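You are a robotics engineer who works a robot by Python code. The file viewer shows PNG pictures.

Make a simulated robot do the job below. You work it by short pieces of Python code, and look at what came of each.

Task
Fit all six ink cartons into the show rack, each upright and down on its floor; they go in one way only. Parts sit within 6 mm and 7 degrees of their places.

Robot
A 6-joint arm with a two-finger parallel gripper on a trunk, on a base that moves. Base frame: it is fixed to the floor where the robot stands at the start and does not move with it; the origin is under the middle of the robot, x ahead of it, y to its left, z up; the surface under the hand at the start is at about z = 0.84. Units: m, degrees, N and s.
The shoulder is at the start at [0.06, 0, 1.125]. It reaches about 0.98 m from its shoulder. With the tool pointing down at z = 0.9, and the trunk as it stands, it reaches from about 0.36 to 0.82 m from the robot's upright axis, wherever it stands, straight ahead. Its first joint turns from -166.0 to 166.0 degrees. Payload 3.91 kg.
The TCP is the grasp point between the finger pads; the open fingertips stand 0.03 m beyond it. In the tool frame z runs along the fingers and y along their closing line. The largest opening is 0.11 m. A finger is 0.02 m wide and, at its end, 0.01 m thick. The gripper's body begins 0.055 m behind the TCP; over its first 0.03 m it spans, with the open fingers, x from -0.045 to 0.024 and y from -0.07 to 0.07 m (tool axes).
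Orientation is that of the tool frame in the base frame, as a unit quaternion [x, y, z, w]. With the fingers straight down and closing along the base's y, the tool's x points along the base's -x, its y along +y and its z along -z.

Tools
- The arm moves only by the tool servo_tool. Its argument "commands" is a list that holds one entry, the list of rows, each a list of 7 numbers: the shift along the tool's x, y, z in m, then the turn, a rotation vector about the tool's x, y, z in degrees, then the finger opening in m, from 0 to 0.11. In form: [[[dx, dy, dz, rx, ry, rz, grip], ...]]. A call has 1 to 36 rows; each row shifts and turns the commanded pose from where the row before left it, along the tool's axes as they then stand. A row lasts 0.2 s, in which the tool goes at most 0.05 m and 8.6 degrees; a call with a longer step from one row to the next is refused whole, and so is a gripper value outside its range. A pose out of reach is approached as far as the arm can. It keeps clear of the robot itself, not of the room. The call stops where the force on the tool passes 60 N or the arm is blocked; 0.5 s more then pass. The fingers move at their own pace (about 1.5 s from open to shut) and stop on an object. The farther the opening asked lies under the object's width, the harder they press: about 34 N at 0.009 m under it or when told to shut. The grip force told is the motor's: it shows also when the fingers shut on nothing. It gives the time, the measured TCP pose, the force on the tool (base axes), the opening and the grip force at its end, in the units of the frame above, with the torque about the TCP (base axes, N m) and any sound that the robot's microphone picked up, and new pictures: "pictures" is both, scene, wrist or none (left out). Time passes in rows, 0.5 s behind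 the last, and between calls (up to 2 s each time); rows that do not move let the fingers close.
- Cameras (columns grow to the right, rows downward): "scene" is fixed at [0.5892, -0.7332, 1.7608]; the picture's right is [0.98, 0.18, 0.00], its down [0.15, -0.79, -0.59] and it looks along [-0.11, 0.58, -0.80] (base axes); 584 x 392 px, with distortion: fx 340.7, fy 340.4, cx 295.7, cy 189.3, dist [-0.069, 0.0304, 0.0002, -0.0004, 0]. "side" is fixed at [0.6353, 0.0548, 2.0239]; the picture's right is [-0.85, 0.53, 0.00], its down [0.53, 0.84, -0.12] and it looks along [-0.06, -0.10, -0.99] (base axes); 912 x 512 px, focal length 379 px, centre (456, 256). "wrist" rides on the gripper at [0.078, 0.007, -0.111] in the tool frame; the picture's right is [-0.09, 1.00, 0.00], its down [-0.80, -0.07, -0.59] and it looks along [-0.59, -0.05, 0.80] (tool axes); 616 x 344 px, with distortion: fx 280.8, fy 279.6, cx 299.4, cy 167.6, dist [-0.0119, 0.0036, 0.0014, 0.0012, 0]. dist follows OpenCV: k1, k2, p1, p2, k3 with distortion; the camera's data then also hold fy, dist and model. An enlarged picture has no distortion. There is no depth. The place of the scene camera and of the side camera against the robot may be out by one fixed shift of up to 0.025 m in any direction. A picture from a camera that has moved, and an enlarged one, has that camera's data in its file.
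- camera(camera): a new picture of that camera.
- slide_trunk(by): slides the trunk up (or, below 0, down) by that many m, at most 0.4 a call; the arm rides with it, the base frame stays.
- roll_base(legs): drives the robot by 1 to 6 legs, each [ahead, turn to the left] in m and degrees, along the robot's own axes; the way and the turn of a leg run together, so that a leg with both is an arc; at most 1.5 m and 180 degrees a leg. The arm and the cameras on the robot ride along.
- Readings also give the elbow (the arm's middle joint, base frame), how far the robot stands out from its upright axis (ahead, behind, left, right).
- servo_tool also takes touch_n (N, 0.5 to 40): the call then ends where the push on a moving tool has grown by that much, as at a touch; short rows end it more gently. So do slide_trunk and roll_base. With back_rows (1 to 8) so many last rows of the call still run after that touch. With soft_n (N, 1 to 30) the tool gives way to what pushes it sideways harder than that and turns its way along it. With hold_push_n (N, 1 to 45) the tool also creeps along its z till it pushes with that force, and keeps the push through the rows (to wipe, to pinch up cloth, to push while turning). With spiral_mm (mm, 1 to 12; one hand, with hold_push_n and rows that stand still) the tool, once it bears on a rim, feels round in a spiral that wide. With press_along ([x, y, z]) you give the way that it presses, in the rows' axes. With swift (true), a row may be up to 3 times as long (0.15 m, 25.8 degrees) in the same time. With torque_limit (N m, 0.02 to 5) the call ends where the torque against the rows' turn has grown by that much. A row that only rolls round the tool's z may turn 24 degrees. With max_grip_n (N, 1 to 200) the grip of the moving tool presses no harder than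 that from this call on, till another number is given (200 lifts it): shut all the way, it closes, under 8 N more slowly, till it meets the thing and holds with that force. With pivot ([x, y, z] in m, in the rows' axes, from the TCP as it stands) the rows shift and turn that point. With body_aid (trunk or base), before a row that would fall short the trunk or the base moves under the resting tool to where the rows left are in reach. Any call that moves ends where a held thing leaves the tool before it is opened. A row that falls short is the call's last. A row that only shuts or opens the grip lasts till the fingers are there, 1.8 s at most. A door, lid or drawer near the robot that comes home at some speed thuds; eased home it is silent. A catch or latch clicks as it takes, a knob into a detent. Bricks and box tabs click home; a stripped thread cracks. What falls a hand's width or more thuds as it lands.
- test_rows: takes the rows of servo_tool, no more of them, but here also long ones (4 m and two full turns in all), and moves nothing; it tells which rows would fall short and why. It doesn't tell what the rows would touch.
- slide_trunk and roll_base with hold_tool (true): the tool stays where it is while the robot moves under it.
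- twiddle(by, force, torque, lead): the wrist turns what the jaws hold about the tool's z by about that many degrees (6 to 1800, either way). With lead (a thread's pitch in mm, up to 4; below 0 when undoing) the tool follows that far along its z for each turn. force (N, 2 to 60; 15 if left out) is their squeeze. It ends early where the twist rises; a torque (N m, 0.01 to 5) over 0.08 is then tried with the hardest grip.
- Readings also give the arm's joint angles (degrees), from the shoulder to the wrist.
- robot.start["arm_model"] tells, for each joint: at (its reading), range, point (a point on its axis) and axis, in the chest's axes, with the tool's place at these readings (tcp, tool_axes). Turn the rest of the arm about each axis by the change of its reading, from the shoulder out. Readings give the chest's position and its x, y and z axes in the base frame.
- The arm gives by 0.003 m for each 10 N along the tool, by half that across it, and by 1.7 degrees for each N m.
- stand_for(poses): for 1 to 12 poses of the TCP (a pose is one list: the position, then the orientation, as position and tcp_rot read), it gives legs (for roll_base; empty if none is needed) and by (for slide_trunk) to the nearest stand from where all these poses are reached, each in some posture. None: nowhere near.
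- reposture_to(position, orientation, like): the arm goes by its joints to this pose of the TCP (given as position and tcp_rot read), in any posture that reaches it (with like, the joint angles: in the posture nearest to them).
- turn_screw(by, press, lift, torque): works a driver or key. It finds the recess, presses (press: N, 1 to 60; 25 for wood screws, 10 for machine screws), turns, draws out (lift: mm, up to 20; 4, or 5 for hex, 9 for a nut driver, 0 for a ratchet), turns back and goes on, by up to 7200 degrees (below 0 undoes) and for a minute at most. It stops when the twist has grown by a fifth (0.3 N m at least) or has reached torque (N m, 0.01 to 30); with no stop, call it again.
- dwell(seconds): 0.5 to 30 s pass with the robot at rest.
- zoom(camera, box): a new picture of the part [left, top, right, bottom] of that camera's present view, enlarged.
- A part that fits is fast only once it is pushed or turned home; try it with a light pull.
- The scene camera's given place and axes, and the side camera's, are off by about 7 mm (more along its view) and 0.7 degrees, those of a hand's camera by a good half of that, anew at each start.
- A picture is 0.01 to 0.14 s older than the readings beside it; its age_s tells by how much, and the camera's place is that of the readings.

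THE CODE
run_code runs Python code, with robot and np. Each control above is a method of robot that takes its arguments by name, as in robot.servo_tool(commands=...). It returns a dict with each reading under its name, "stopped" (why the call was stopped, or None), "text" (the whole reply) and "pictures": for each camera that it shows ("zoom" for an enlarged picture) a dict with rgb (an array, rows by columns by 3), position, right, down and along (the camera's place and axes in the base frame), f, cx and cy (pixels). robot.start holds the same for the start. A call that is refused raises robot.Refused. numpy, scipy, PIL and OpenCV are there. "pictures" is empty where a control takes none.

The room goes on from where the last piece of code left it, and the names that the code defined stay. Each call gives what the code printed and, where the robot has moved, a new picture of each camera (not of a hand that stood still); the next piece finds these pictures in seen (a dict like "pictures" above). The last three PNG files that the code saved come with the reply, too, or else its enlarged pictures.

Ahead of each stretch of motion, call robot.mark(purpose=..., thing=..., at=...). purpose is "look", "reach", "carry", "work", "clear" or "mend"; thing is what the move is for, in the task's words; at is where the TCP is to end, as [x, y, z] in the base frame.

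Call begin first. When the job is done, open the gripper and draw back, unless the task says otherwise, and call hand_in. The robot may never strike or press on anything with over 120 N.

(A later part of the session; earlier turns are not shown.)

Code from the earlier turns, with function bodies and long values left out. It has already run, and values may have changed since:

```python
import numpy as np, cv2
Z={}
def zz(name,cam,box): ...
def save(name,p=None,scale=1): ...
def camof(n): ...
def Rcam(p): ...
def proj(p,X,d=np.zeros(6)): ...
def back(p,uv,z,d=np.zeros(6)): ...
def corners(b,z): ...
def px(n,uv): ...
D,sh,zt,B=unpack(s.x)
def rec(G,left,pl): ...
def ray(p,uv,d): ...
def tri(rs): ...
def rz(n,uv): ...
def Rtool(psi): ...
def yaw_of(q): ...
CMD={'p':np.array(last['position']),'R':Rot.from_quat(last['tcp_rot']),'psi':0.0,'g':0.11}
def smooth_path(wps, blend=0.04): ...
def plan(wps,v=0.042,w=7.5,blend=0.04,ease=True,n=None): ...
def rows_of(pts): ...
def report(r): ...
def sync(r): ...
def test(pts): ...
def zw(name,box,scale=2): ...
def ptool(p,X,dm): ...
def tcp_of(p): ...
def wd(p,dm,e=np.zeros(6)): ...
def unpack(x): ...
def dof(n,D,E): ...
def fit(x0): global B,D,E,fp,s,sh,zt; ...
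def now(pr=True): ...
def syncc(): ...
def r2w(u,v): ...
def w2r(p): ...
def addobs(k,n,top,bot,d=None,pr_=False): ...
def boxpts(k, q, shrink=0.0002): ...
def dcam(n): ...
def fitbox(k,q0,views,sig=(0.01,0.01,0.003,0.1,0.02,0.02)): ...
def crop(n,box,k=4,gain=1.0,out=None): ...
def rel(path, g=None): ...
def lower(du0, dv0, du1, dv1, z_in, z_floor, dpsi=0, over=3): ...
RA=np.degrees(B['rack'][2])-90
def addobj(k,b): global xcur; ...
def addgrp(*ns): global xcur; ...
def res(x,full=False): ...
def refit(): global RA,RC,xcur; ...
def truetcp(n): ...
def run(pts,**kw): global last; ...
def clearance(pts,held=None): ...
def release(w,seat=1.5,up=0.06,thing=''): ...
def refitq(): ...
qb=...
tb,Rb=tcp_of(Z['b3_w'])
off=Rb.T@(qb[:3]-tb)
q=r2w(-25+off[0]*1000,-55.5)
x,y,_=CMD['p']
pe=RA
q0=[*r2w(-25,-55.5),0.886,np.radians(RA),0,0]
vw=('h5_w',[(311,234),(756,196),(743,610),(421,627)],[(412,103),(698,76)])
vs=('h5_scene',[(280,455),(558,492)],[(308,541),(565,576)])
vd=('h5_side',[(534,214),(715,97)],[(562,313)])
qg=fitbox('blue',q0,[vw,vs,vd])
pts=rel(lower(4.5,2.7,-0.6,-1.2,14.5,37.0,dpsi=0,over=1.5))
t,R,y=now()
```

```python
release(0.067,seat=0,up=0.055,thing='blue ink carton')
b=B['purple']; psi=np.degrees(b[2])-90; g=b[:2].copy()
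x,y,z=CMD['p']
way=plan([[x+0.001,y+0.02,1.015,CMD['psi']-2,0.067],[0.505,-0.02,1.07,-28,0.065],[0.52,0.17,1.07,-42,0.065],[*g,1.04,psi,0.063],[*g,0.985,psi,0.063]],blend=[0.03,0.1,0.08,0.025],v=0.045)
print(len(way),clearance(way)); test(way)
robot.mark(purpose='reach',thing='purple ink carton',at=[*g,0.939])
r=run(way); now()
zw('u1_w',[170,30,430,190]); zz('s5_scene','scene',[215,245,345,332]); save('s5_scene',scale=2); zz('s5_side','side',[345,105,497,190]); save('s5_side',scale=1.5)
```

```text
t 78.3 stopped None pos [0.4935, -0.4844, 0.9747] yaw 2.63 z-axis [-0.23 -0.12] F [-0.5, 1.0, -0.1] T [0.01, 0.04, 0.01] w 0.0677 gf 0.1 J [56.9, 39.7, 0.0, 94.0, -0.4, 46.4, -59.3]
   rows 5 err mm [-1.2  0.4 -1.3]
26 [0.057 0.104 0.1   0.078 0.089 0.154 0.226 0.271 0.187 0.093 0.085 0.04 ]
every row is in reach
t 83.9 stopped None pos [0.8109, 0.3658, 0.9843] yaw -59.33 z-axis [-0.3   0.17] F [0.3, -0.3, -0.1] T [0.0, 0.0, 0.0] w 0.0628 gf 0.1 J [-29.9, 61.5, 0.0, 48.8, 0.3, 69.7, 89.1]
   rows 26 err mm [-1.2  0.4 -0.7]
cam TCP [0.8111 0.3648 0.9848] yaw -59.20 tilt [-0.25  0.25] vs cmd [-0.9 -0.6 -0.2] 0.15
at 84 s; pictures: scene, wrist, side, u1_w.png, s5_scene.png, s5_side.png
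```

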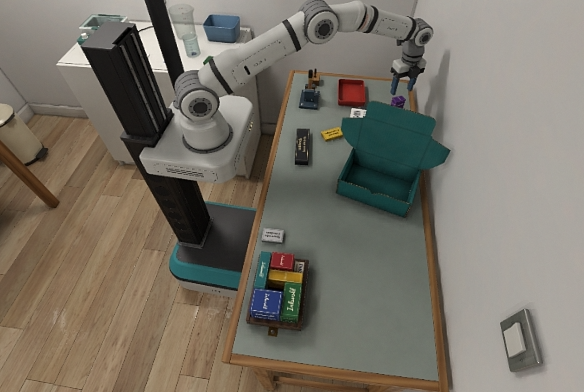

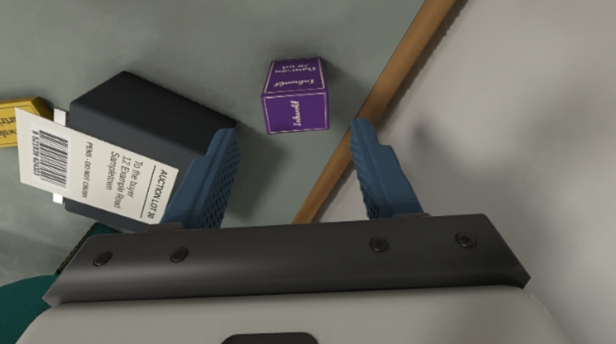

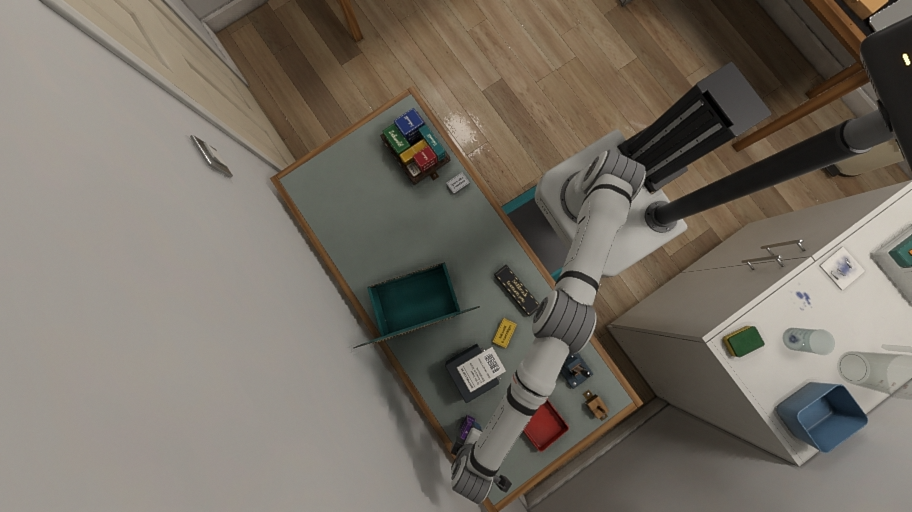

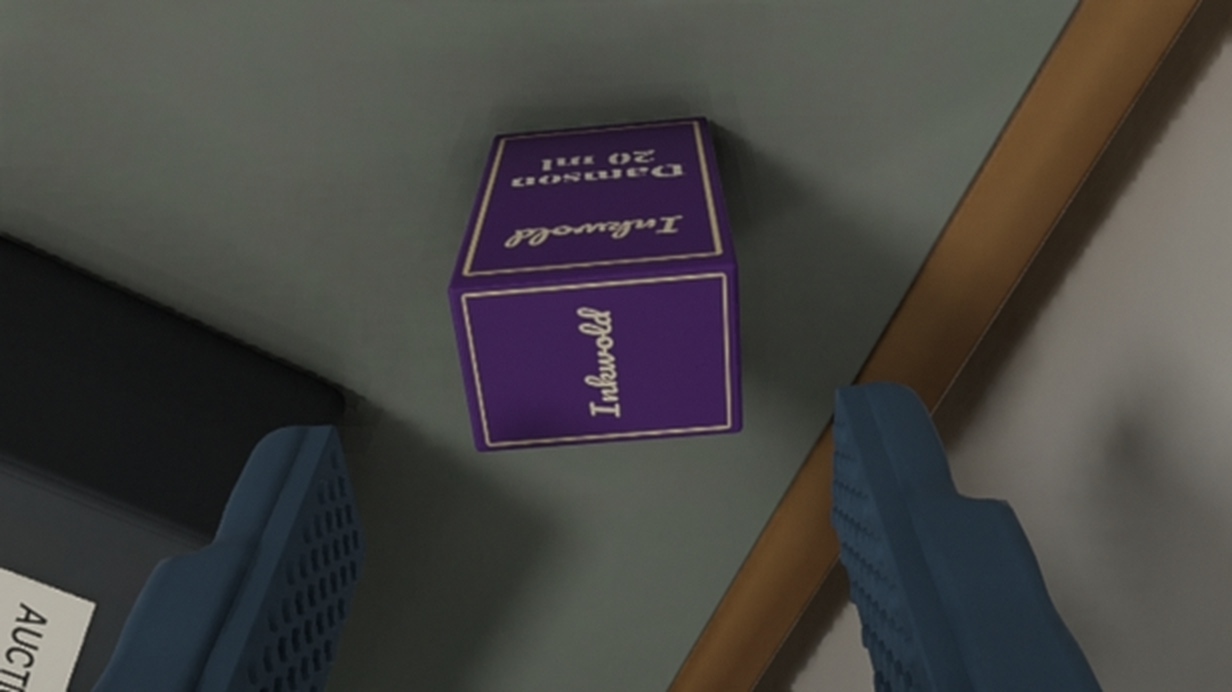

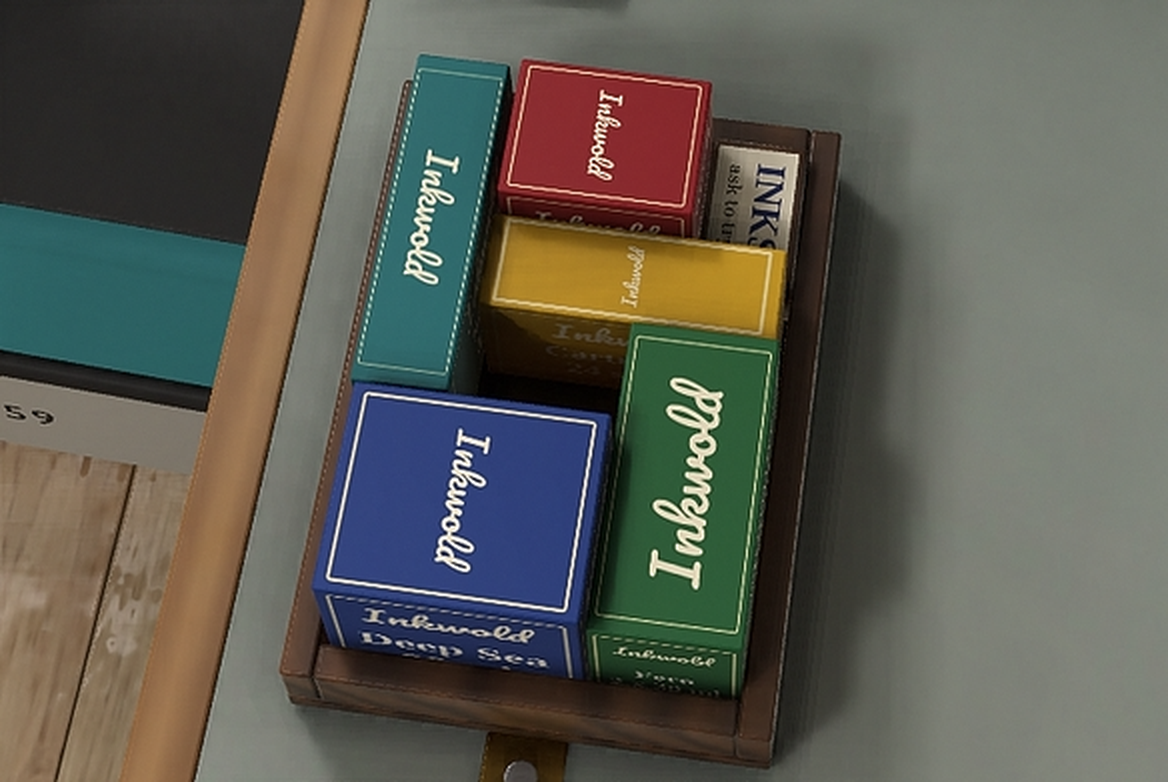

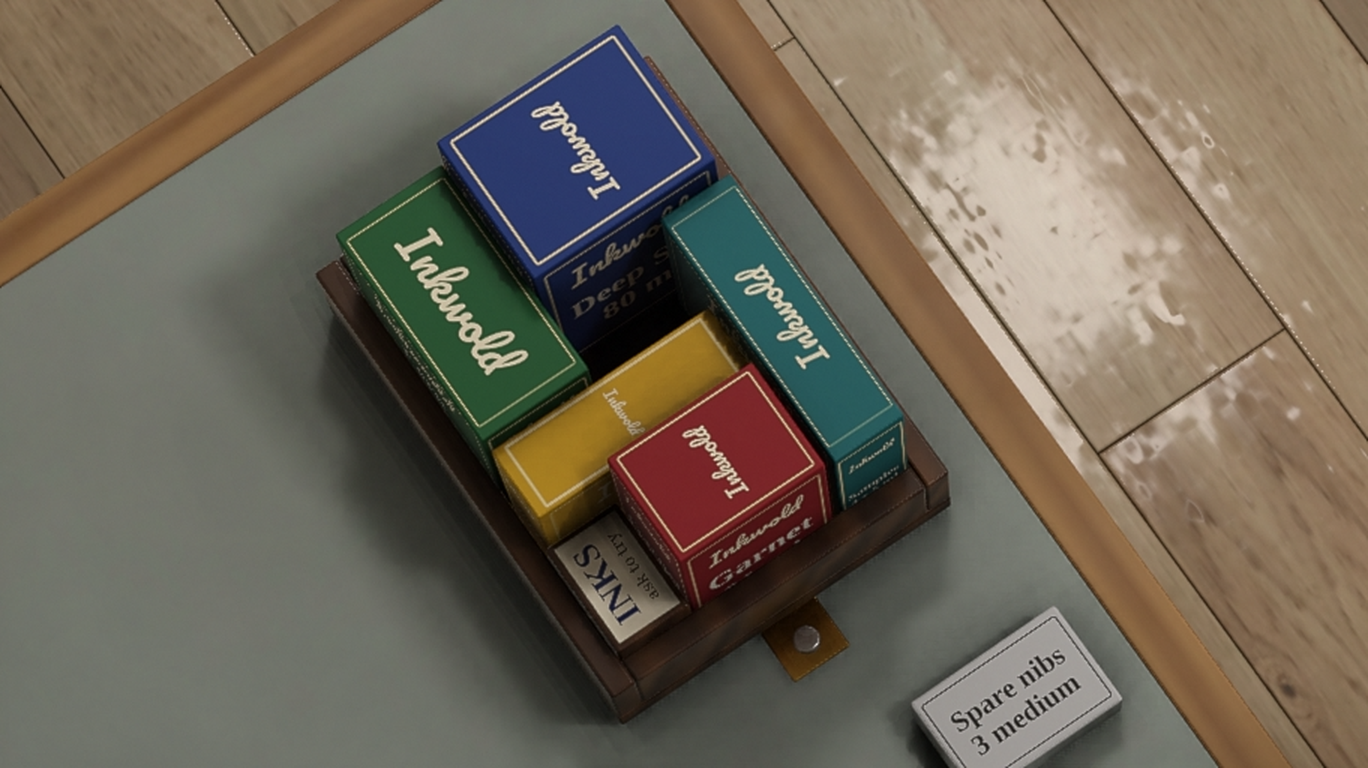

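```python
addgrp('u1_w'); addobj('blueP',[*r2w(-22,-53.3),np.radians(RA),0.073,0.058,0.0794])
addobs('blueP','s5_scene',[(353,381),(612,414),(584,625),(313,588)],[],pr_=True)
addobs('blueP','s5_side',[(437,143),(618,25),(714,158),(533,279)],[],pr_=True)
addobs('purple','u1_w',[(448,288),(738,263),(742,432),(476,452)],[(496,135),(706,116)],pr_=True)
refit(); t,R=truetcp('u1_w'); print(t,yaw_of(R.as_quat()),t-CMD['p'])
pt=R.inv().apply([*B['purple'][:2],zt+B['purple'][5]]-t)*1000; print('purple top in tool',pt,np.degrees(B['purple'][2])-90-yaw_of(R.as_quat()))
for k in('tealP','goldP','greenP','blueP'): print(k,np.array([w2r(p) for p in corners(B[k],0)]).round(1).tolist())
```

```text
blueP s5_scene 1 1 [-0.5 -0.2]
blueP s5_scene 1 0 [-2.4 -0.2]
blueP s5_scene 1 3 [-4.8 -1. ]
blueP s5_scene 1 2 [-2.2 -0.4]
blueP s5_side 1 3 [2.5 0.2]
blueP s5_side 1 2 [ 2.4 -0. ]
blueP s5_side 1 1 [3.2 1.3]
blueP s5_side 1 0 [3.  0.3]
purple u1_w 1 1 [ 1.6 -0.4]
purple u1_w 1 0 [0.8 0.8]
purple u1_w 1 3 [ 0.7 -0.2]
purple u1_w 1 2 [ 1.5 -0.9]
purple u1_w 0 1 [0.6 0.6]
purple u1_w 0 0 [1.5 1.1]
side [ 0.0133 -0.0106 -0.0198] [ 0.1077 -0.2193  0.131 ]
scene [ 0.0141 -0.0128 -0.0144] [ 0.5363 -0.1321 -0.2631]
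w [0.0029 0.0039 0.003 ] [ 0.2562  0.0011 -0.1093]
zt 0.8408383198677692 fp [0.0097 0.0008 0.0297]
[[ 0.46 -0.16 -0.47  0.05  0.03 -0.03]
 [ 0.55  0.23  0.36 -0.05 -0.1   0.08]
 [-0.05  0.63  0.59  0.01 -0.01  0.02]
 [-1.09  0.25 -0.25 -0.01  0.01 -0.05]
 [-0.02 -1.92 -0.14  0.03  0.02  0.02]
 [-0.06  0.1  -0.15 -0.   -0.01  0.01]
 [-0.31  0.34 -0.   -0.01  0.02  0.05]
 [ 0.16  0.1   0.41  0.   -0.02 -0.08]
 [-0.73 -0.19  0.61 -0.    0.01  0.  ]
 [ 0.36  0.05 -0.17 -0.02 -0.    0.02]
 [ 1.   -0.17  0.13 -0.01 -0.   -0.  ]
 [-0.8  -0.04 -0.16 -0.06  0.01  0.01]
 [ 0.24 -0.09 -0.63 -0.01 -0.02 -0.01]]
teal [ 0.737  -0.3526] 153.33 [102.8  27.9  64.3]
blue [ 0.649  -0.2411] 87.85 [72.8 58.  71.3]
green [ 0.5068 -0.1966] 178.1 [87.7 43.  61.4]
red [ 0.4309 -0.0433] 67.98 [57.8 42.7 68.9]
purple [0.8119 0.3654] 30.77 [43.  27.9 80.4]
gold [0.8048 0.4399] 14.2 [87.9 27.9 54.8]
rack [ 0.5052 -0.4301] 92.73 [184.8 139.7  30.1]
inner [ 0.5051 -0.4302] 92.65 [166.4 119.6  30.4]
post [ 0.5476 -0.3674] 92.59 [44.2 28.9 37. ]
label [ 0.5477 -0.3676] 92.65 [40.2 25.2 37.3]
redP [ 0.5033 -0.3691] 2.55 [57.4 42.6 76.8]
tealP [ 0.4577 -0.4021] 92.62 [102.5  27.6  72.8]
goldP [ 0.5188 -0.4059] 2.62 [87.7 27.8 62.8]
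greenP [ 0.5452 -0.4649] 93.04 [87.5 42.8 69.5]
blueP [ 0.4871 -0.4847] 2.91 [73.3 57.7 80.6]
rms 0.7558590765995561
('red', 'gr_scene', 1, np.int64(2)) [-2.3478  1.7017]
('rack', 'h1_w', 0, 0) [ 2.4116 -1.1049]
('redP', 'r1_side', 1, 0) [-2.87    1.2158]
('redP', 'h2_side', 1, 0) [-2.87    1.2158]
('blueP', 's5_scene', 1, 3) [-2.8776 -1.3904]
('red2_w', -1, 1, (957, 640)) [-0.379  -2.7129]
[0.8114 0.3647 0.9841] -59.21424096346252 [-0.0007 -0.0007 -0.0009]
purple top in tool [ 0.0383  0.8699 62.8831] -0.016355164889354512
tealP [[-59.8, 81.5], [-60.0, -21.0], [-32.4, -21.0], [-32.2, 81.4]]
goldP [[58.6, 37.3], [-29.1, 37.5], [-29.2, 9.7], [58.6, 9.5]]
greenP [[16.7, 7.0], [17.1, -80.6], [59.9, -80.3], [59.5, 7.2]]
blueP [[15.9, -24.8], [-57.5, -25.0], [-57.3, -82.7], [16.1, -82.5]]
at 84 s; pictures: none, as the robot has not moved
```

```python
d=R.apply(np.array([0,0.9,44.6])/1000); tg=CMD['p']+d; psi=CMD['psi']
pts=plan([[*tg,psi,0.058]],v=0.016)
pts=np.vstack([pts,pts[-1],[*tg,psi,0.0]])
r=run(pts,max_grip_n=22); now()
zw('u2_w',[170,50,430,210])
```

```text
t 86.5 stopped None pos [0.8129, 0.3654, 0.9385] yaw -59.18 z-axis [-0.36  0.07] F [0.7, -0.1, 0.6] T [0.03, 0.05, 0.04] w 0.0422 gf 19.5 J [-29.9, 64.9, 0.0, 49.2, 0.3, 66.1, 89.0]
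    mean force: [-0.04, -0.16, 0.49]
   rows 7 err mm [ 0.2 -0.6 -1.9]
cam TCP [0.8133 0.3654 0.9398] yaw -59.23 tilt [-0.26  0.16] vs cmd [ 0.6 -0.6 -0.6] 0.12
at 86 s; pictures: scene, wrist, side, u2_w.png
```

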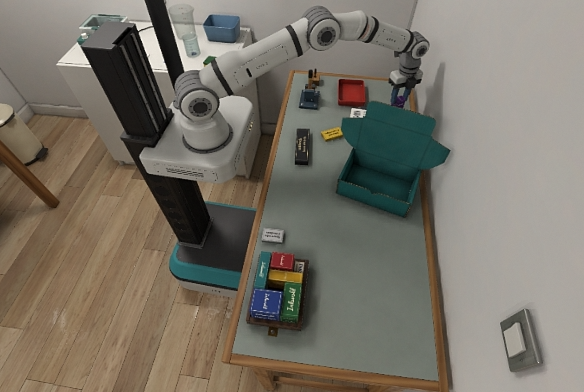

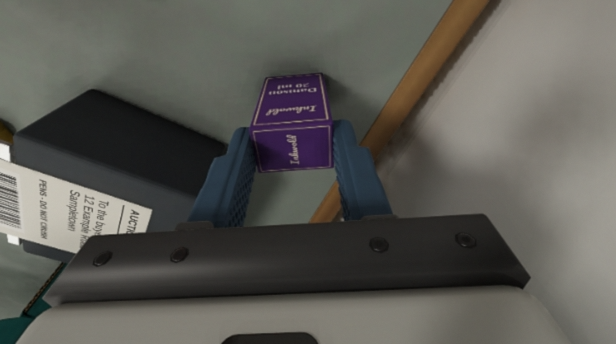

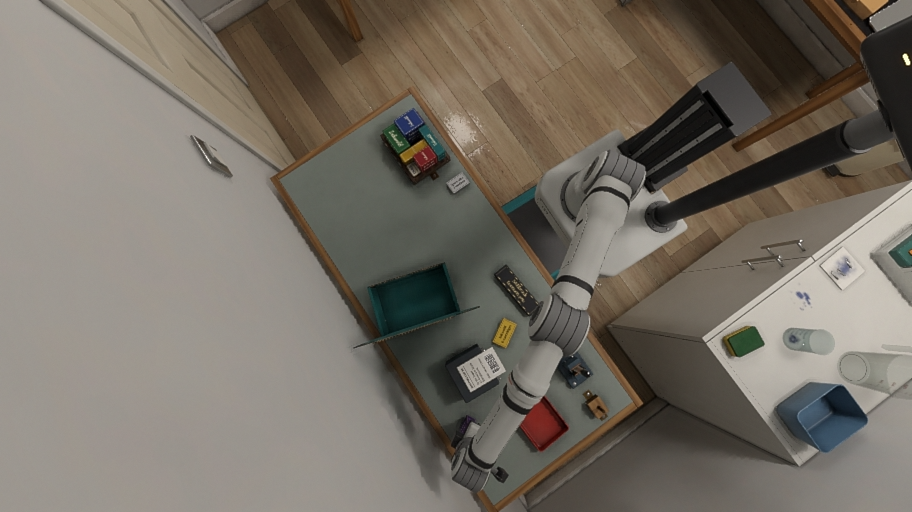

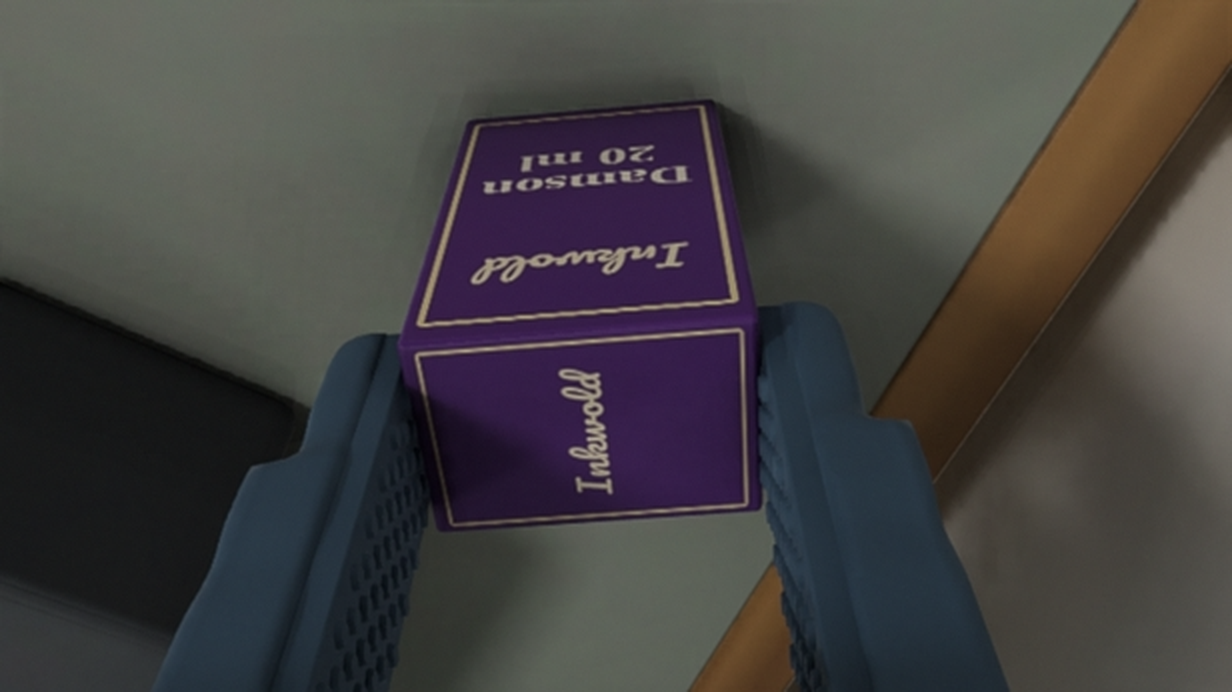

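```python
qb=fitbox('purple',[*B['purple'][:2],zt,B['purple'][2],0,0],[('u2_w',[(398,343),(758,312),(763,510),(438,532)],[(468,121),(713,99)])])
tb,Rb=tcp_of(Z['u2_w']); off=Rb.T@(qb[:3]-tb); print('in hand',off*1000)
q=r2w(-7.7-off[1]*1000,-7.6-off[0]*1000); x,y,_=CMD['p']; pe=RA-90
pts=plan([[x,y,1.075,CMD['psi'],0],[0.52,0.18,1.095,-70,0],[0.505,-0.03,1.095,-78,0],[q[0],q[1]+0.02,1.07,pe,0],[*q,1.06,pe,0],[*q,1.042,pe,0]],blend=[0.03,0.08,0.1,0.015,0.012],v=0.044,w=8)
pts=np.vstack([pts,[[*q,z,pe,0] for z in(1.034,1.03)]])
print(len(pts),clearance(pts,([-0.015,-0.022,0.015],[0.015,0.022,0.1]))); test(pts)
robot.mark(purpose='carry',thing='purple ink carton',at=[*q,0.947])
r=run(pts); now()
zw('h6_w',[150,10,450,200]); zz('h6_scene','scene',[215,245,345,332]); save('h6_scene',scale=2); zz('h6_side','side',[345,105,497,190]); save('h6_side',scale=1.5)
```

```text
purple bottom [0.8128 0.3656 0.8413] rack [345.18 780.11] top rack [345.36 780.53] yaw 31.08 (vs rack 28.35) tilt [-0.31  0.12] rms 1.07
in hand [-0.017  -0.1013 98.5167]
29 [0.047 0.088 0.093 0.072 0.076 0.139 0.21  0.266 0.184 0.055 0.054 0.035]
every row is in reach
t 92.7 stopped None pos [0.4978, -0.4383, 1.0291] yaw -87.08 z-axis [-0.16 -0.17] F [0.8, -0.3, -1.1] T [-0.01, 0.0, -0.01] w 0.0422 gf 19.2 J [53.9, 30.8, 0.0, 100.3, -0.2, 48.9, 33.3]
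   rows 29 err mm [-0.2 -0.3 -0.9]
cam TCP [ 0.4983 -0.4363  1.0296] yaw -87.12 tilt [-0.11 -0.08] vs cmd [ 0.4  1.7 -0.4] 0.14
at 93 s; pictures: scene, wrist, side, h6_w.png, h6_scene.png, h6_side.png
```

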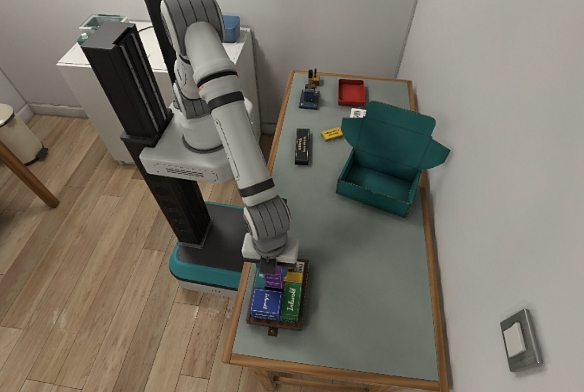

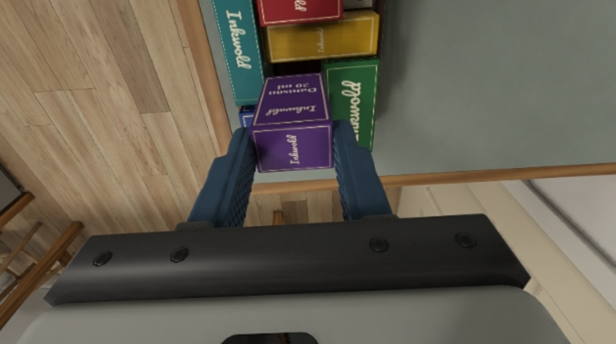

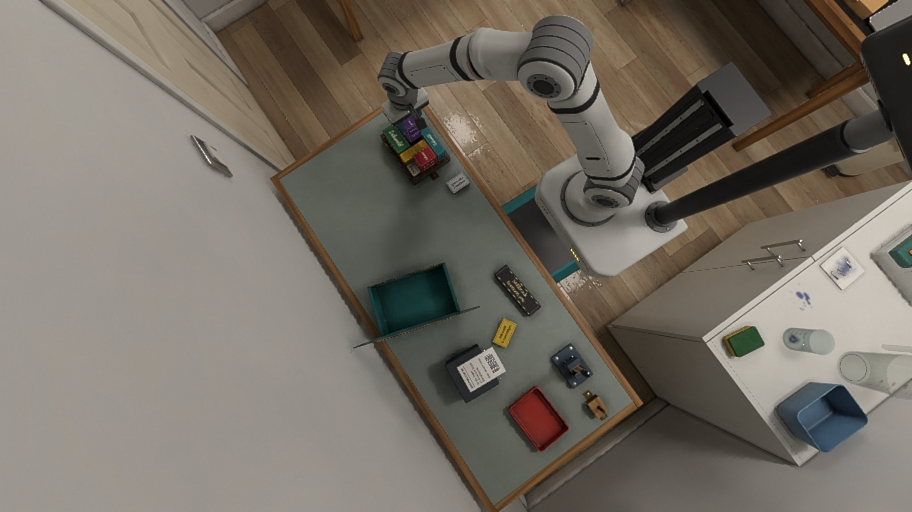

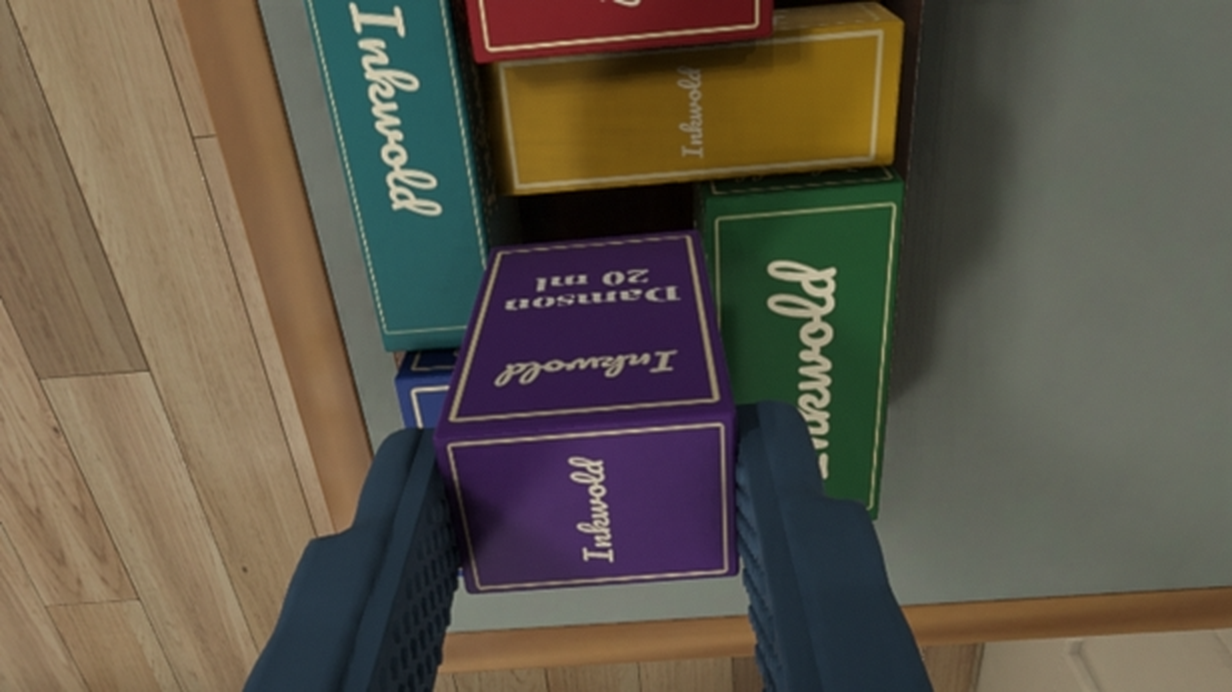

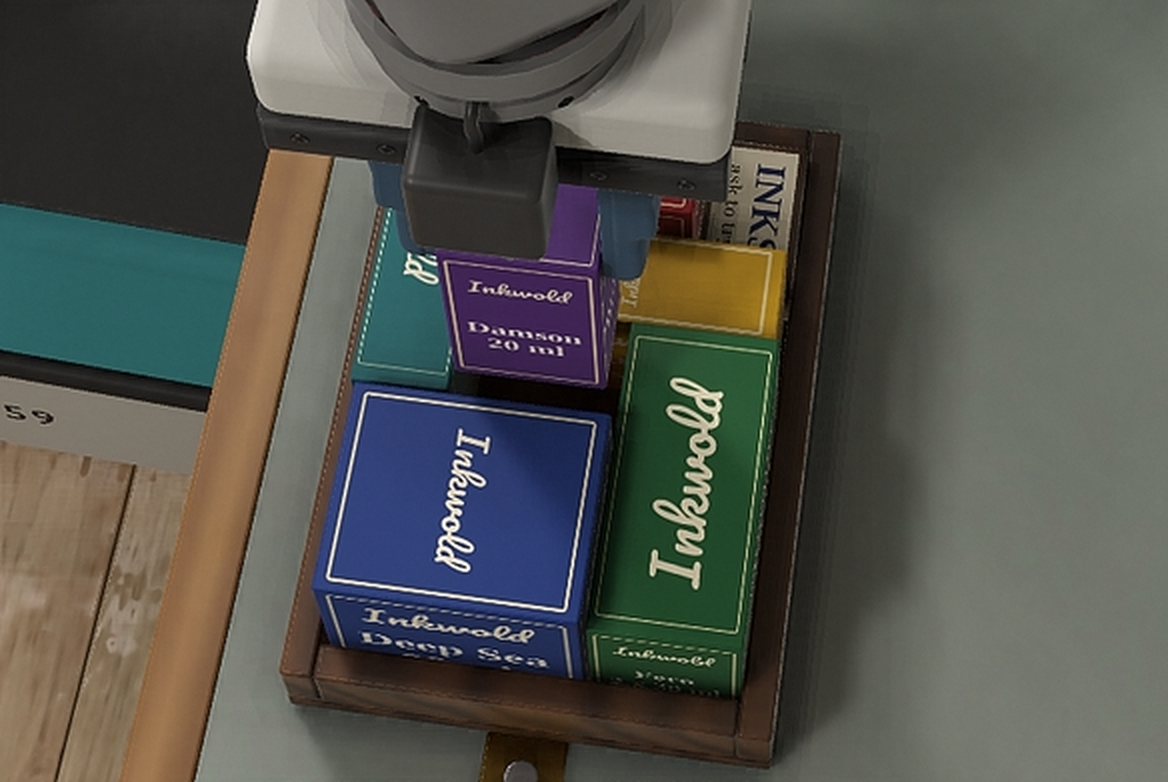

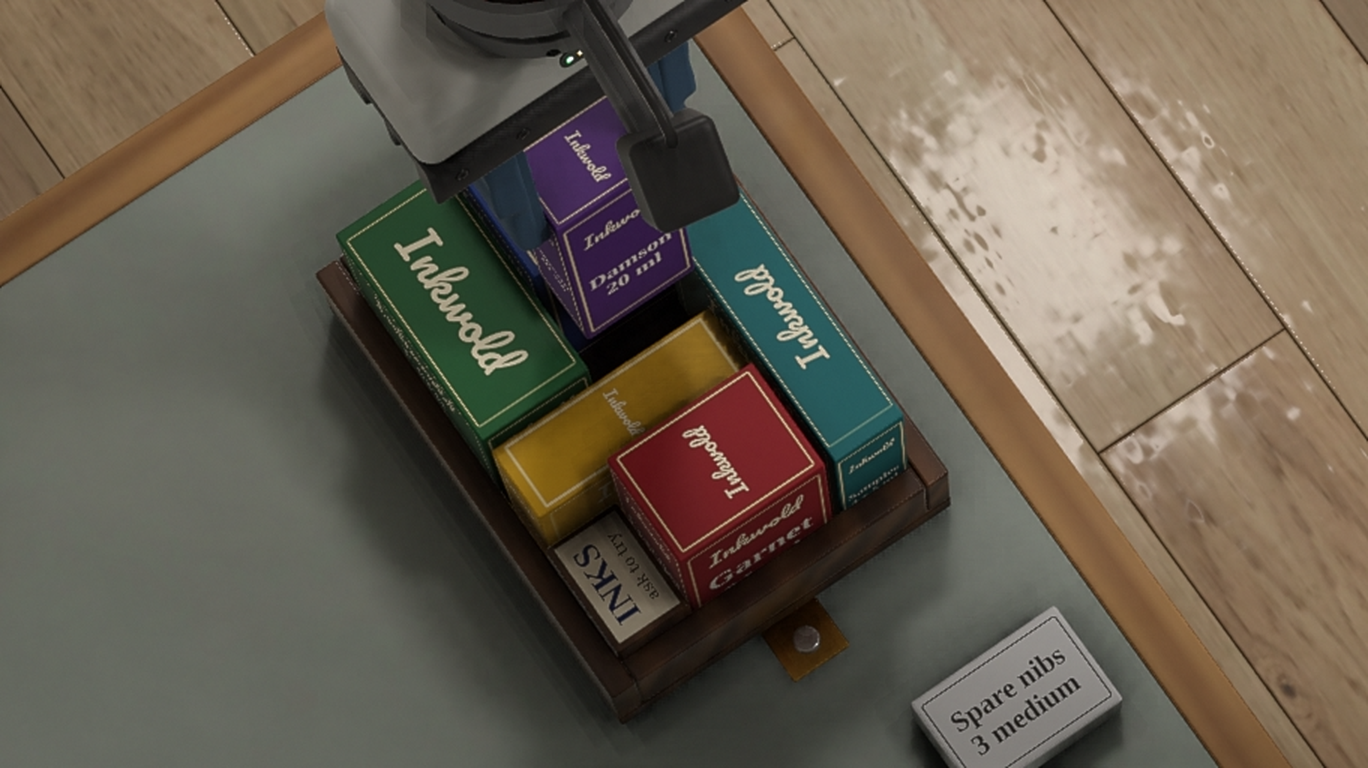

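```python
addgrp('h6_w')
addobs('greenP','h6_w',[(706,198),(903,179),(878,518)],[],pr_=True)
addobs('goldP','h6_w',[(499,196),(894,163),(905,21)],[],pr_=True)
addobs('redP','h6_w',[(474,63),(772,37)],[],pr_=True)
addobs('tealP','h6_w',[(385,351)],[],pr_=True)
addobs('blueP','h6_w',[(395,376)],[],pr_=True)
refitq(); t,R=truetcp('h6_w'); print(t,w2r(t))
q0=[*r2w(-7.7,-7.6),0.931,np.radians(RA),0,0]
vw=('h6_w',[(433,437),(735,410),(739,574),(466,593)],[(492,249),(697,229)]); vs=('h6_scene',[(438,254),(602,276)],[(455,368),(606,389)]); vd=('h6_side',[(559,231)],[(587,340),(693,268)])
fitbox('purple',q0,[vw]); fitbox('purple',q0,[vs,vd]); qg=fitbox('purple',q0,[vw,vs,vd])
print(np.array([[*w2r(p),p[2]*1000] for p in boxpts('purple',qg)]).round(1))
for k in('tealP','goldP','greenP','blueP'): print(k,np.array([w2r(p) for p in corners(B[k],0)]).round(1).tolist())
```

```text
greenP h6_w 1 0 [0.5 3.1]
greenP h6_w 1 3 [0.6 3.9]
greenP h6_w 1 2 [-0.1  2. ]
goldP h6_w 1 2 [1.1 2. ]
goldP h6_w 1 3 [0.1 2.4]
goldP h6_w 1 0 [0.2 2.7]
redP h6_w 1 2 [2.4 0.8]
redP h6_w 1 3 [-0.3  0.9]
tealP h6_w 1 1 [1.6 1.9]
blueP h6_w 1 1 [0.6 4.1]
[ 0.4986 -0.4371  1.0296] [-6.9223 -6.751 ]
purple bottom [ 0.4981 -0.4373  0.9307] rack [-7.34 -6.92] top rack [-7.03 -6.42] yaw 3.29 (vs rack 0.56) tilt [-0.37  0.21] rms 0.77
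purple bottom [ 0.4982 -0.4374  0.9306] rack [-7.26 -7.08] top rack [-6.57 -7.15] yaw 2.78 (vs rack 0.05) tilt [0.03 0.49] rms 1.69
purple bottom [ 0.4982 -0.4375  0.9302] rack [-7.33 -7.13] top rack [-7.03 -6.8 ] yaw 3.15 (vs rack 0.43) tilt [-0.24  0.2 ] rms 1.20
[[  14.     6.9  930.1]
 [ -28.8    6.6  930.3]
 [ -28.6  -21.2  930.4]
 [  14.2  -20.9  930.2]
 [  14.3    7.3 1010.4]
 [ -28.5    6.9 1010.6]
 [ -28.3  -20.9 1010.7]
 [  14.5  -20.5 1010.5]]
tealP [[-59.8, 81.5], [-60.1, -20.9], [-32.4, -21.0], [-32.2, 81.4]]
goldP [[58.7, 37.3], [-29.2, 37.5], [-29.2, 9.7], [58.6, 9.5]]
greenP [[16.7, 7.2], [17.2, -80.6], [60.0, -80.3], [59.5, 7.4]]
blueP [[15.9, -24.7], [-57.4, -24.8], [-57.3, -82.7], [15.9, -82.6]]
at 93 s; pictures: none, as the robot has not moved
```

```python
pts=rel(lower(-0.5,-0.5,0,0,8,81.6,dpsi=-0.2,over=1.5))
r=run(pts,touch_n=5); t,R,y=now(); print(w2r(t))
zw('p8_w',[150,10,450,200]); zz('p8_scene','scene',[215,245,345,332]); save('p8_scene',scale=2); zz('p8_side','side',[345,105,497,190]); save('p8_side',scale=1.5)
```

```text
t 97.1 stopped None pos [0.4982, -0.4389, 0.9484] yaw -87.57 z-axis [-0.08 -0.08] F [-0.2, 1.0, -1.1] T [-0.05, -0.02, 0.03] w 0.0422 gf 19.1 J [54.0, 38.3, 0.0, 102.3, -0.3, 39.3, 33.7]
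   rows 21 err mm [ 0.7 -0.4  1. ]
cam TCP [ 0.4978 -0.4378  0.9477] yaw -87.65 tilt [-0.08 -0.08] vs cmd [0.4 0.7 0.3] -0.19
[-7.6623 -7.427 ]
at 97 s; pictures: scene, wrist, side, p8_w.png, p8_scene.png, p8_side.png
```

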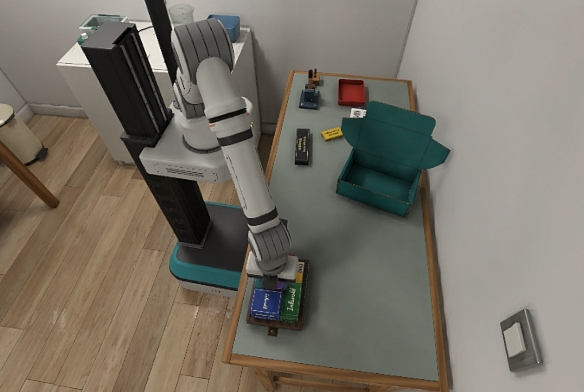

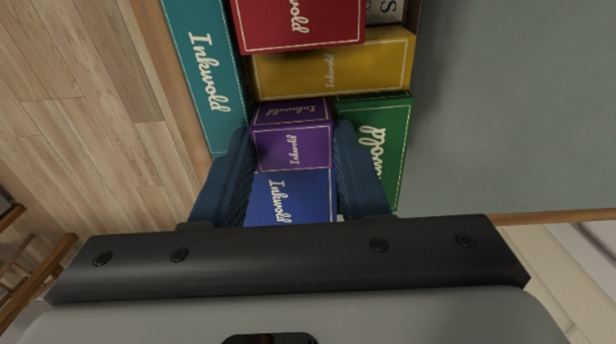

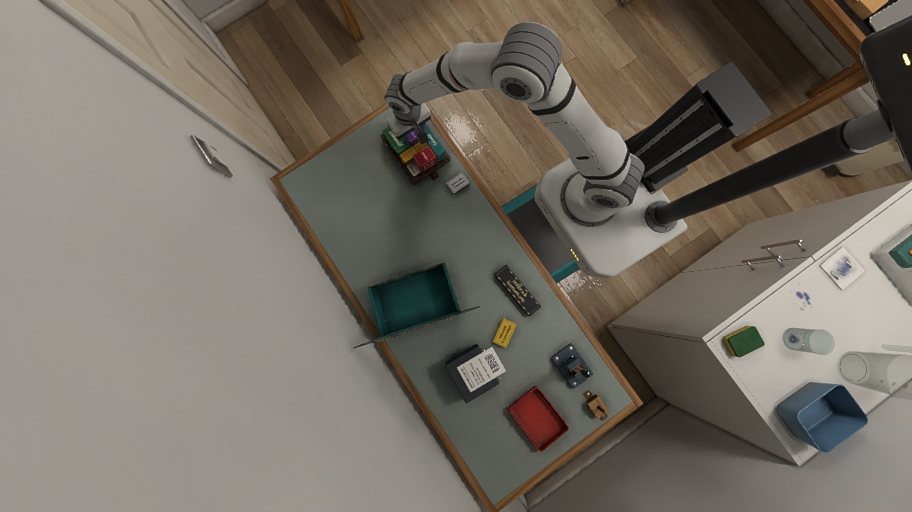

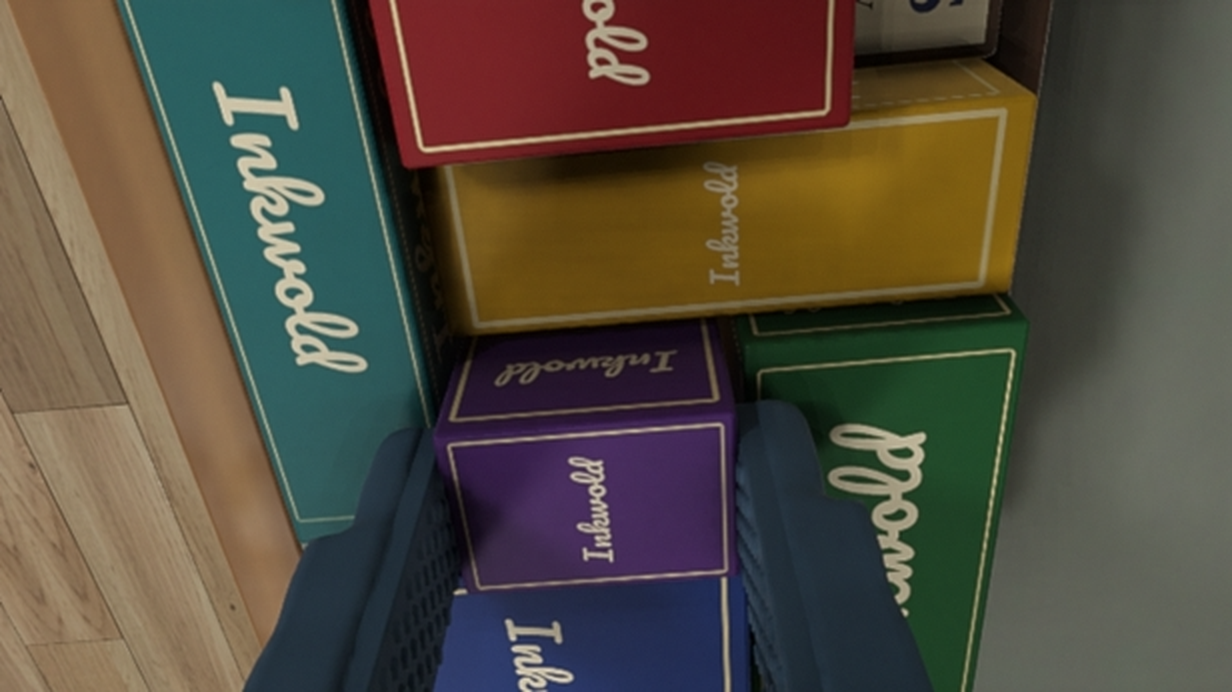

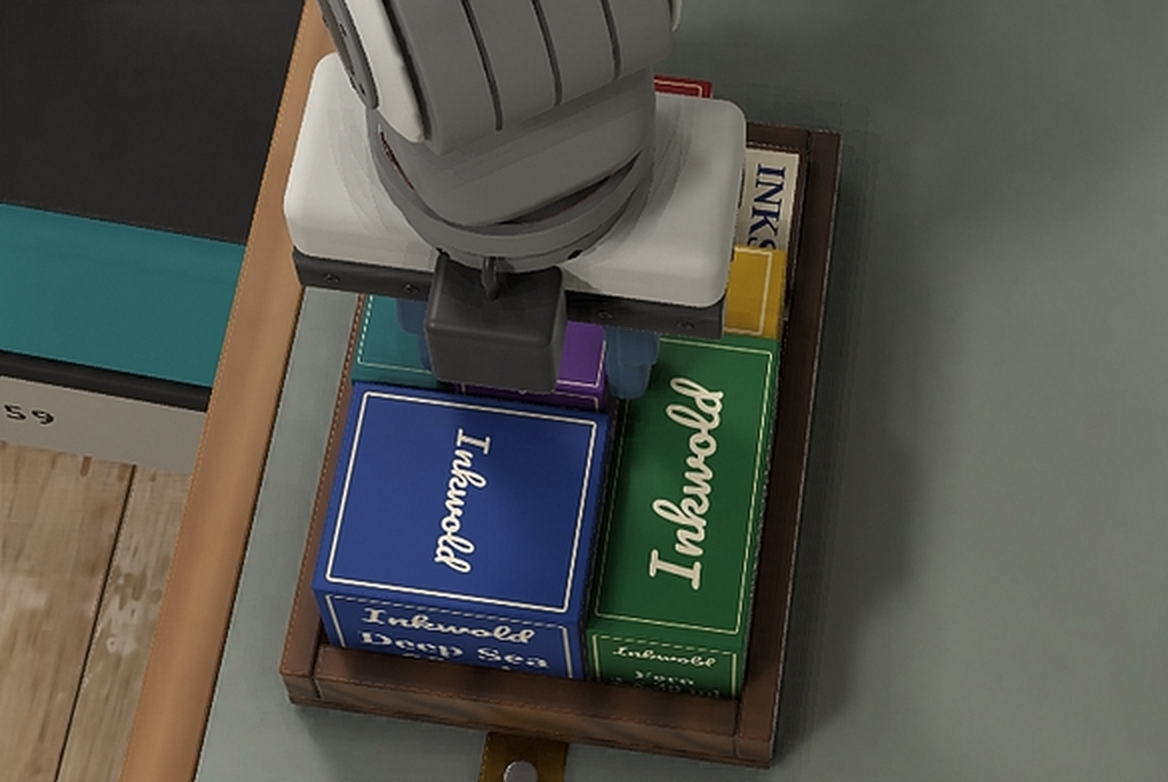

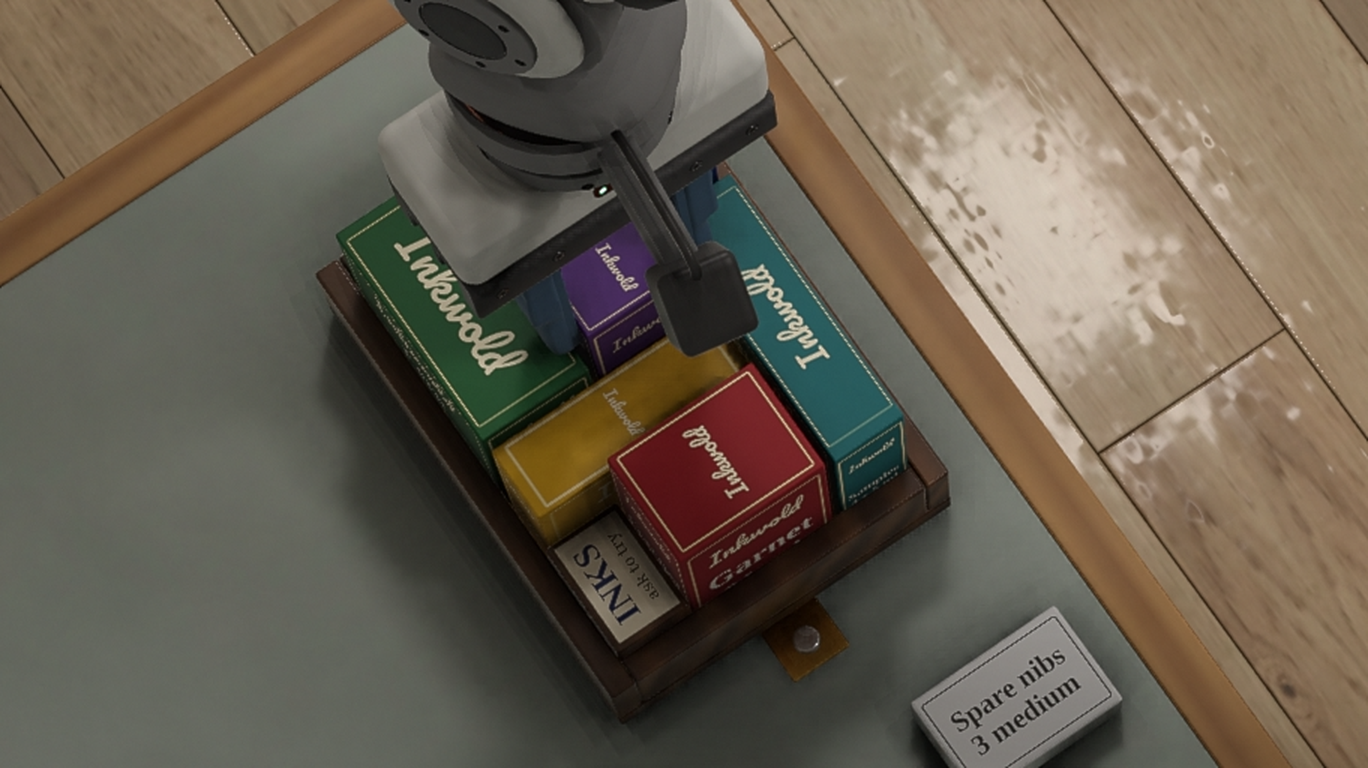

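```python
a=rel([[0,0,-1.3],[0,0,-1.3]]); o=rel([[0,0,-1.3]],g=0.052)[0]
sv=dict(CMD); CMD.update(p=o[:3].copy(),g=0.052); x,y,z=o[:3]
end=[0.50,-0.20,1.13]
way=plan([[x,y,1.02,CMD['psi'],0.06],[*end,-60,0.11]],blend=0.03,v=0.04)
CMD.update(sv); pts=np.vstack([a,o,way]); print(clearance(pts))
robot.mark(purpose='clear',thing='purple ink carton',at=end)
r=run(pts)
zz('f_scene','scene',[215,245,345,332]); save('f_scene',scale=2); zz('f_side','side',[345,105,497,190]); save('f_side',scale=1.5); zw('f_w',[150,60,450,230])
```

```text
[0.261 0.287 0.261 0.24  0.239 0.266 0.308 0.354 0.531 0.479 0.468 0.529]
t 100.8 stopped None pos [0.4993, -0.2012, 1.1292] yaw -60.00 z-axis [-0.16 -0.04] F [0.9, -0.1, -0.7] T [0.05, 0.01, -0.03] w 0.1103 gf 0.0 J [31.9, 2.7, 0.0, 123.5, -0.2, 53.8, 28.2]
   rows 14 err mm [-0.7 -1.2 -0.8]
at 101 s; pictures: scene, wrist, side, f_scene.png, f_side.png, f_w.png
```

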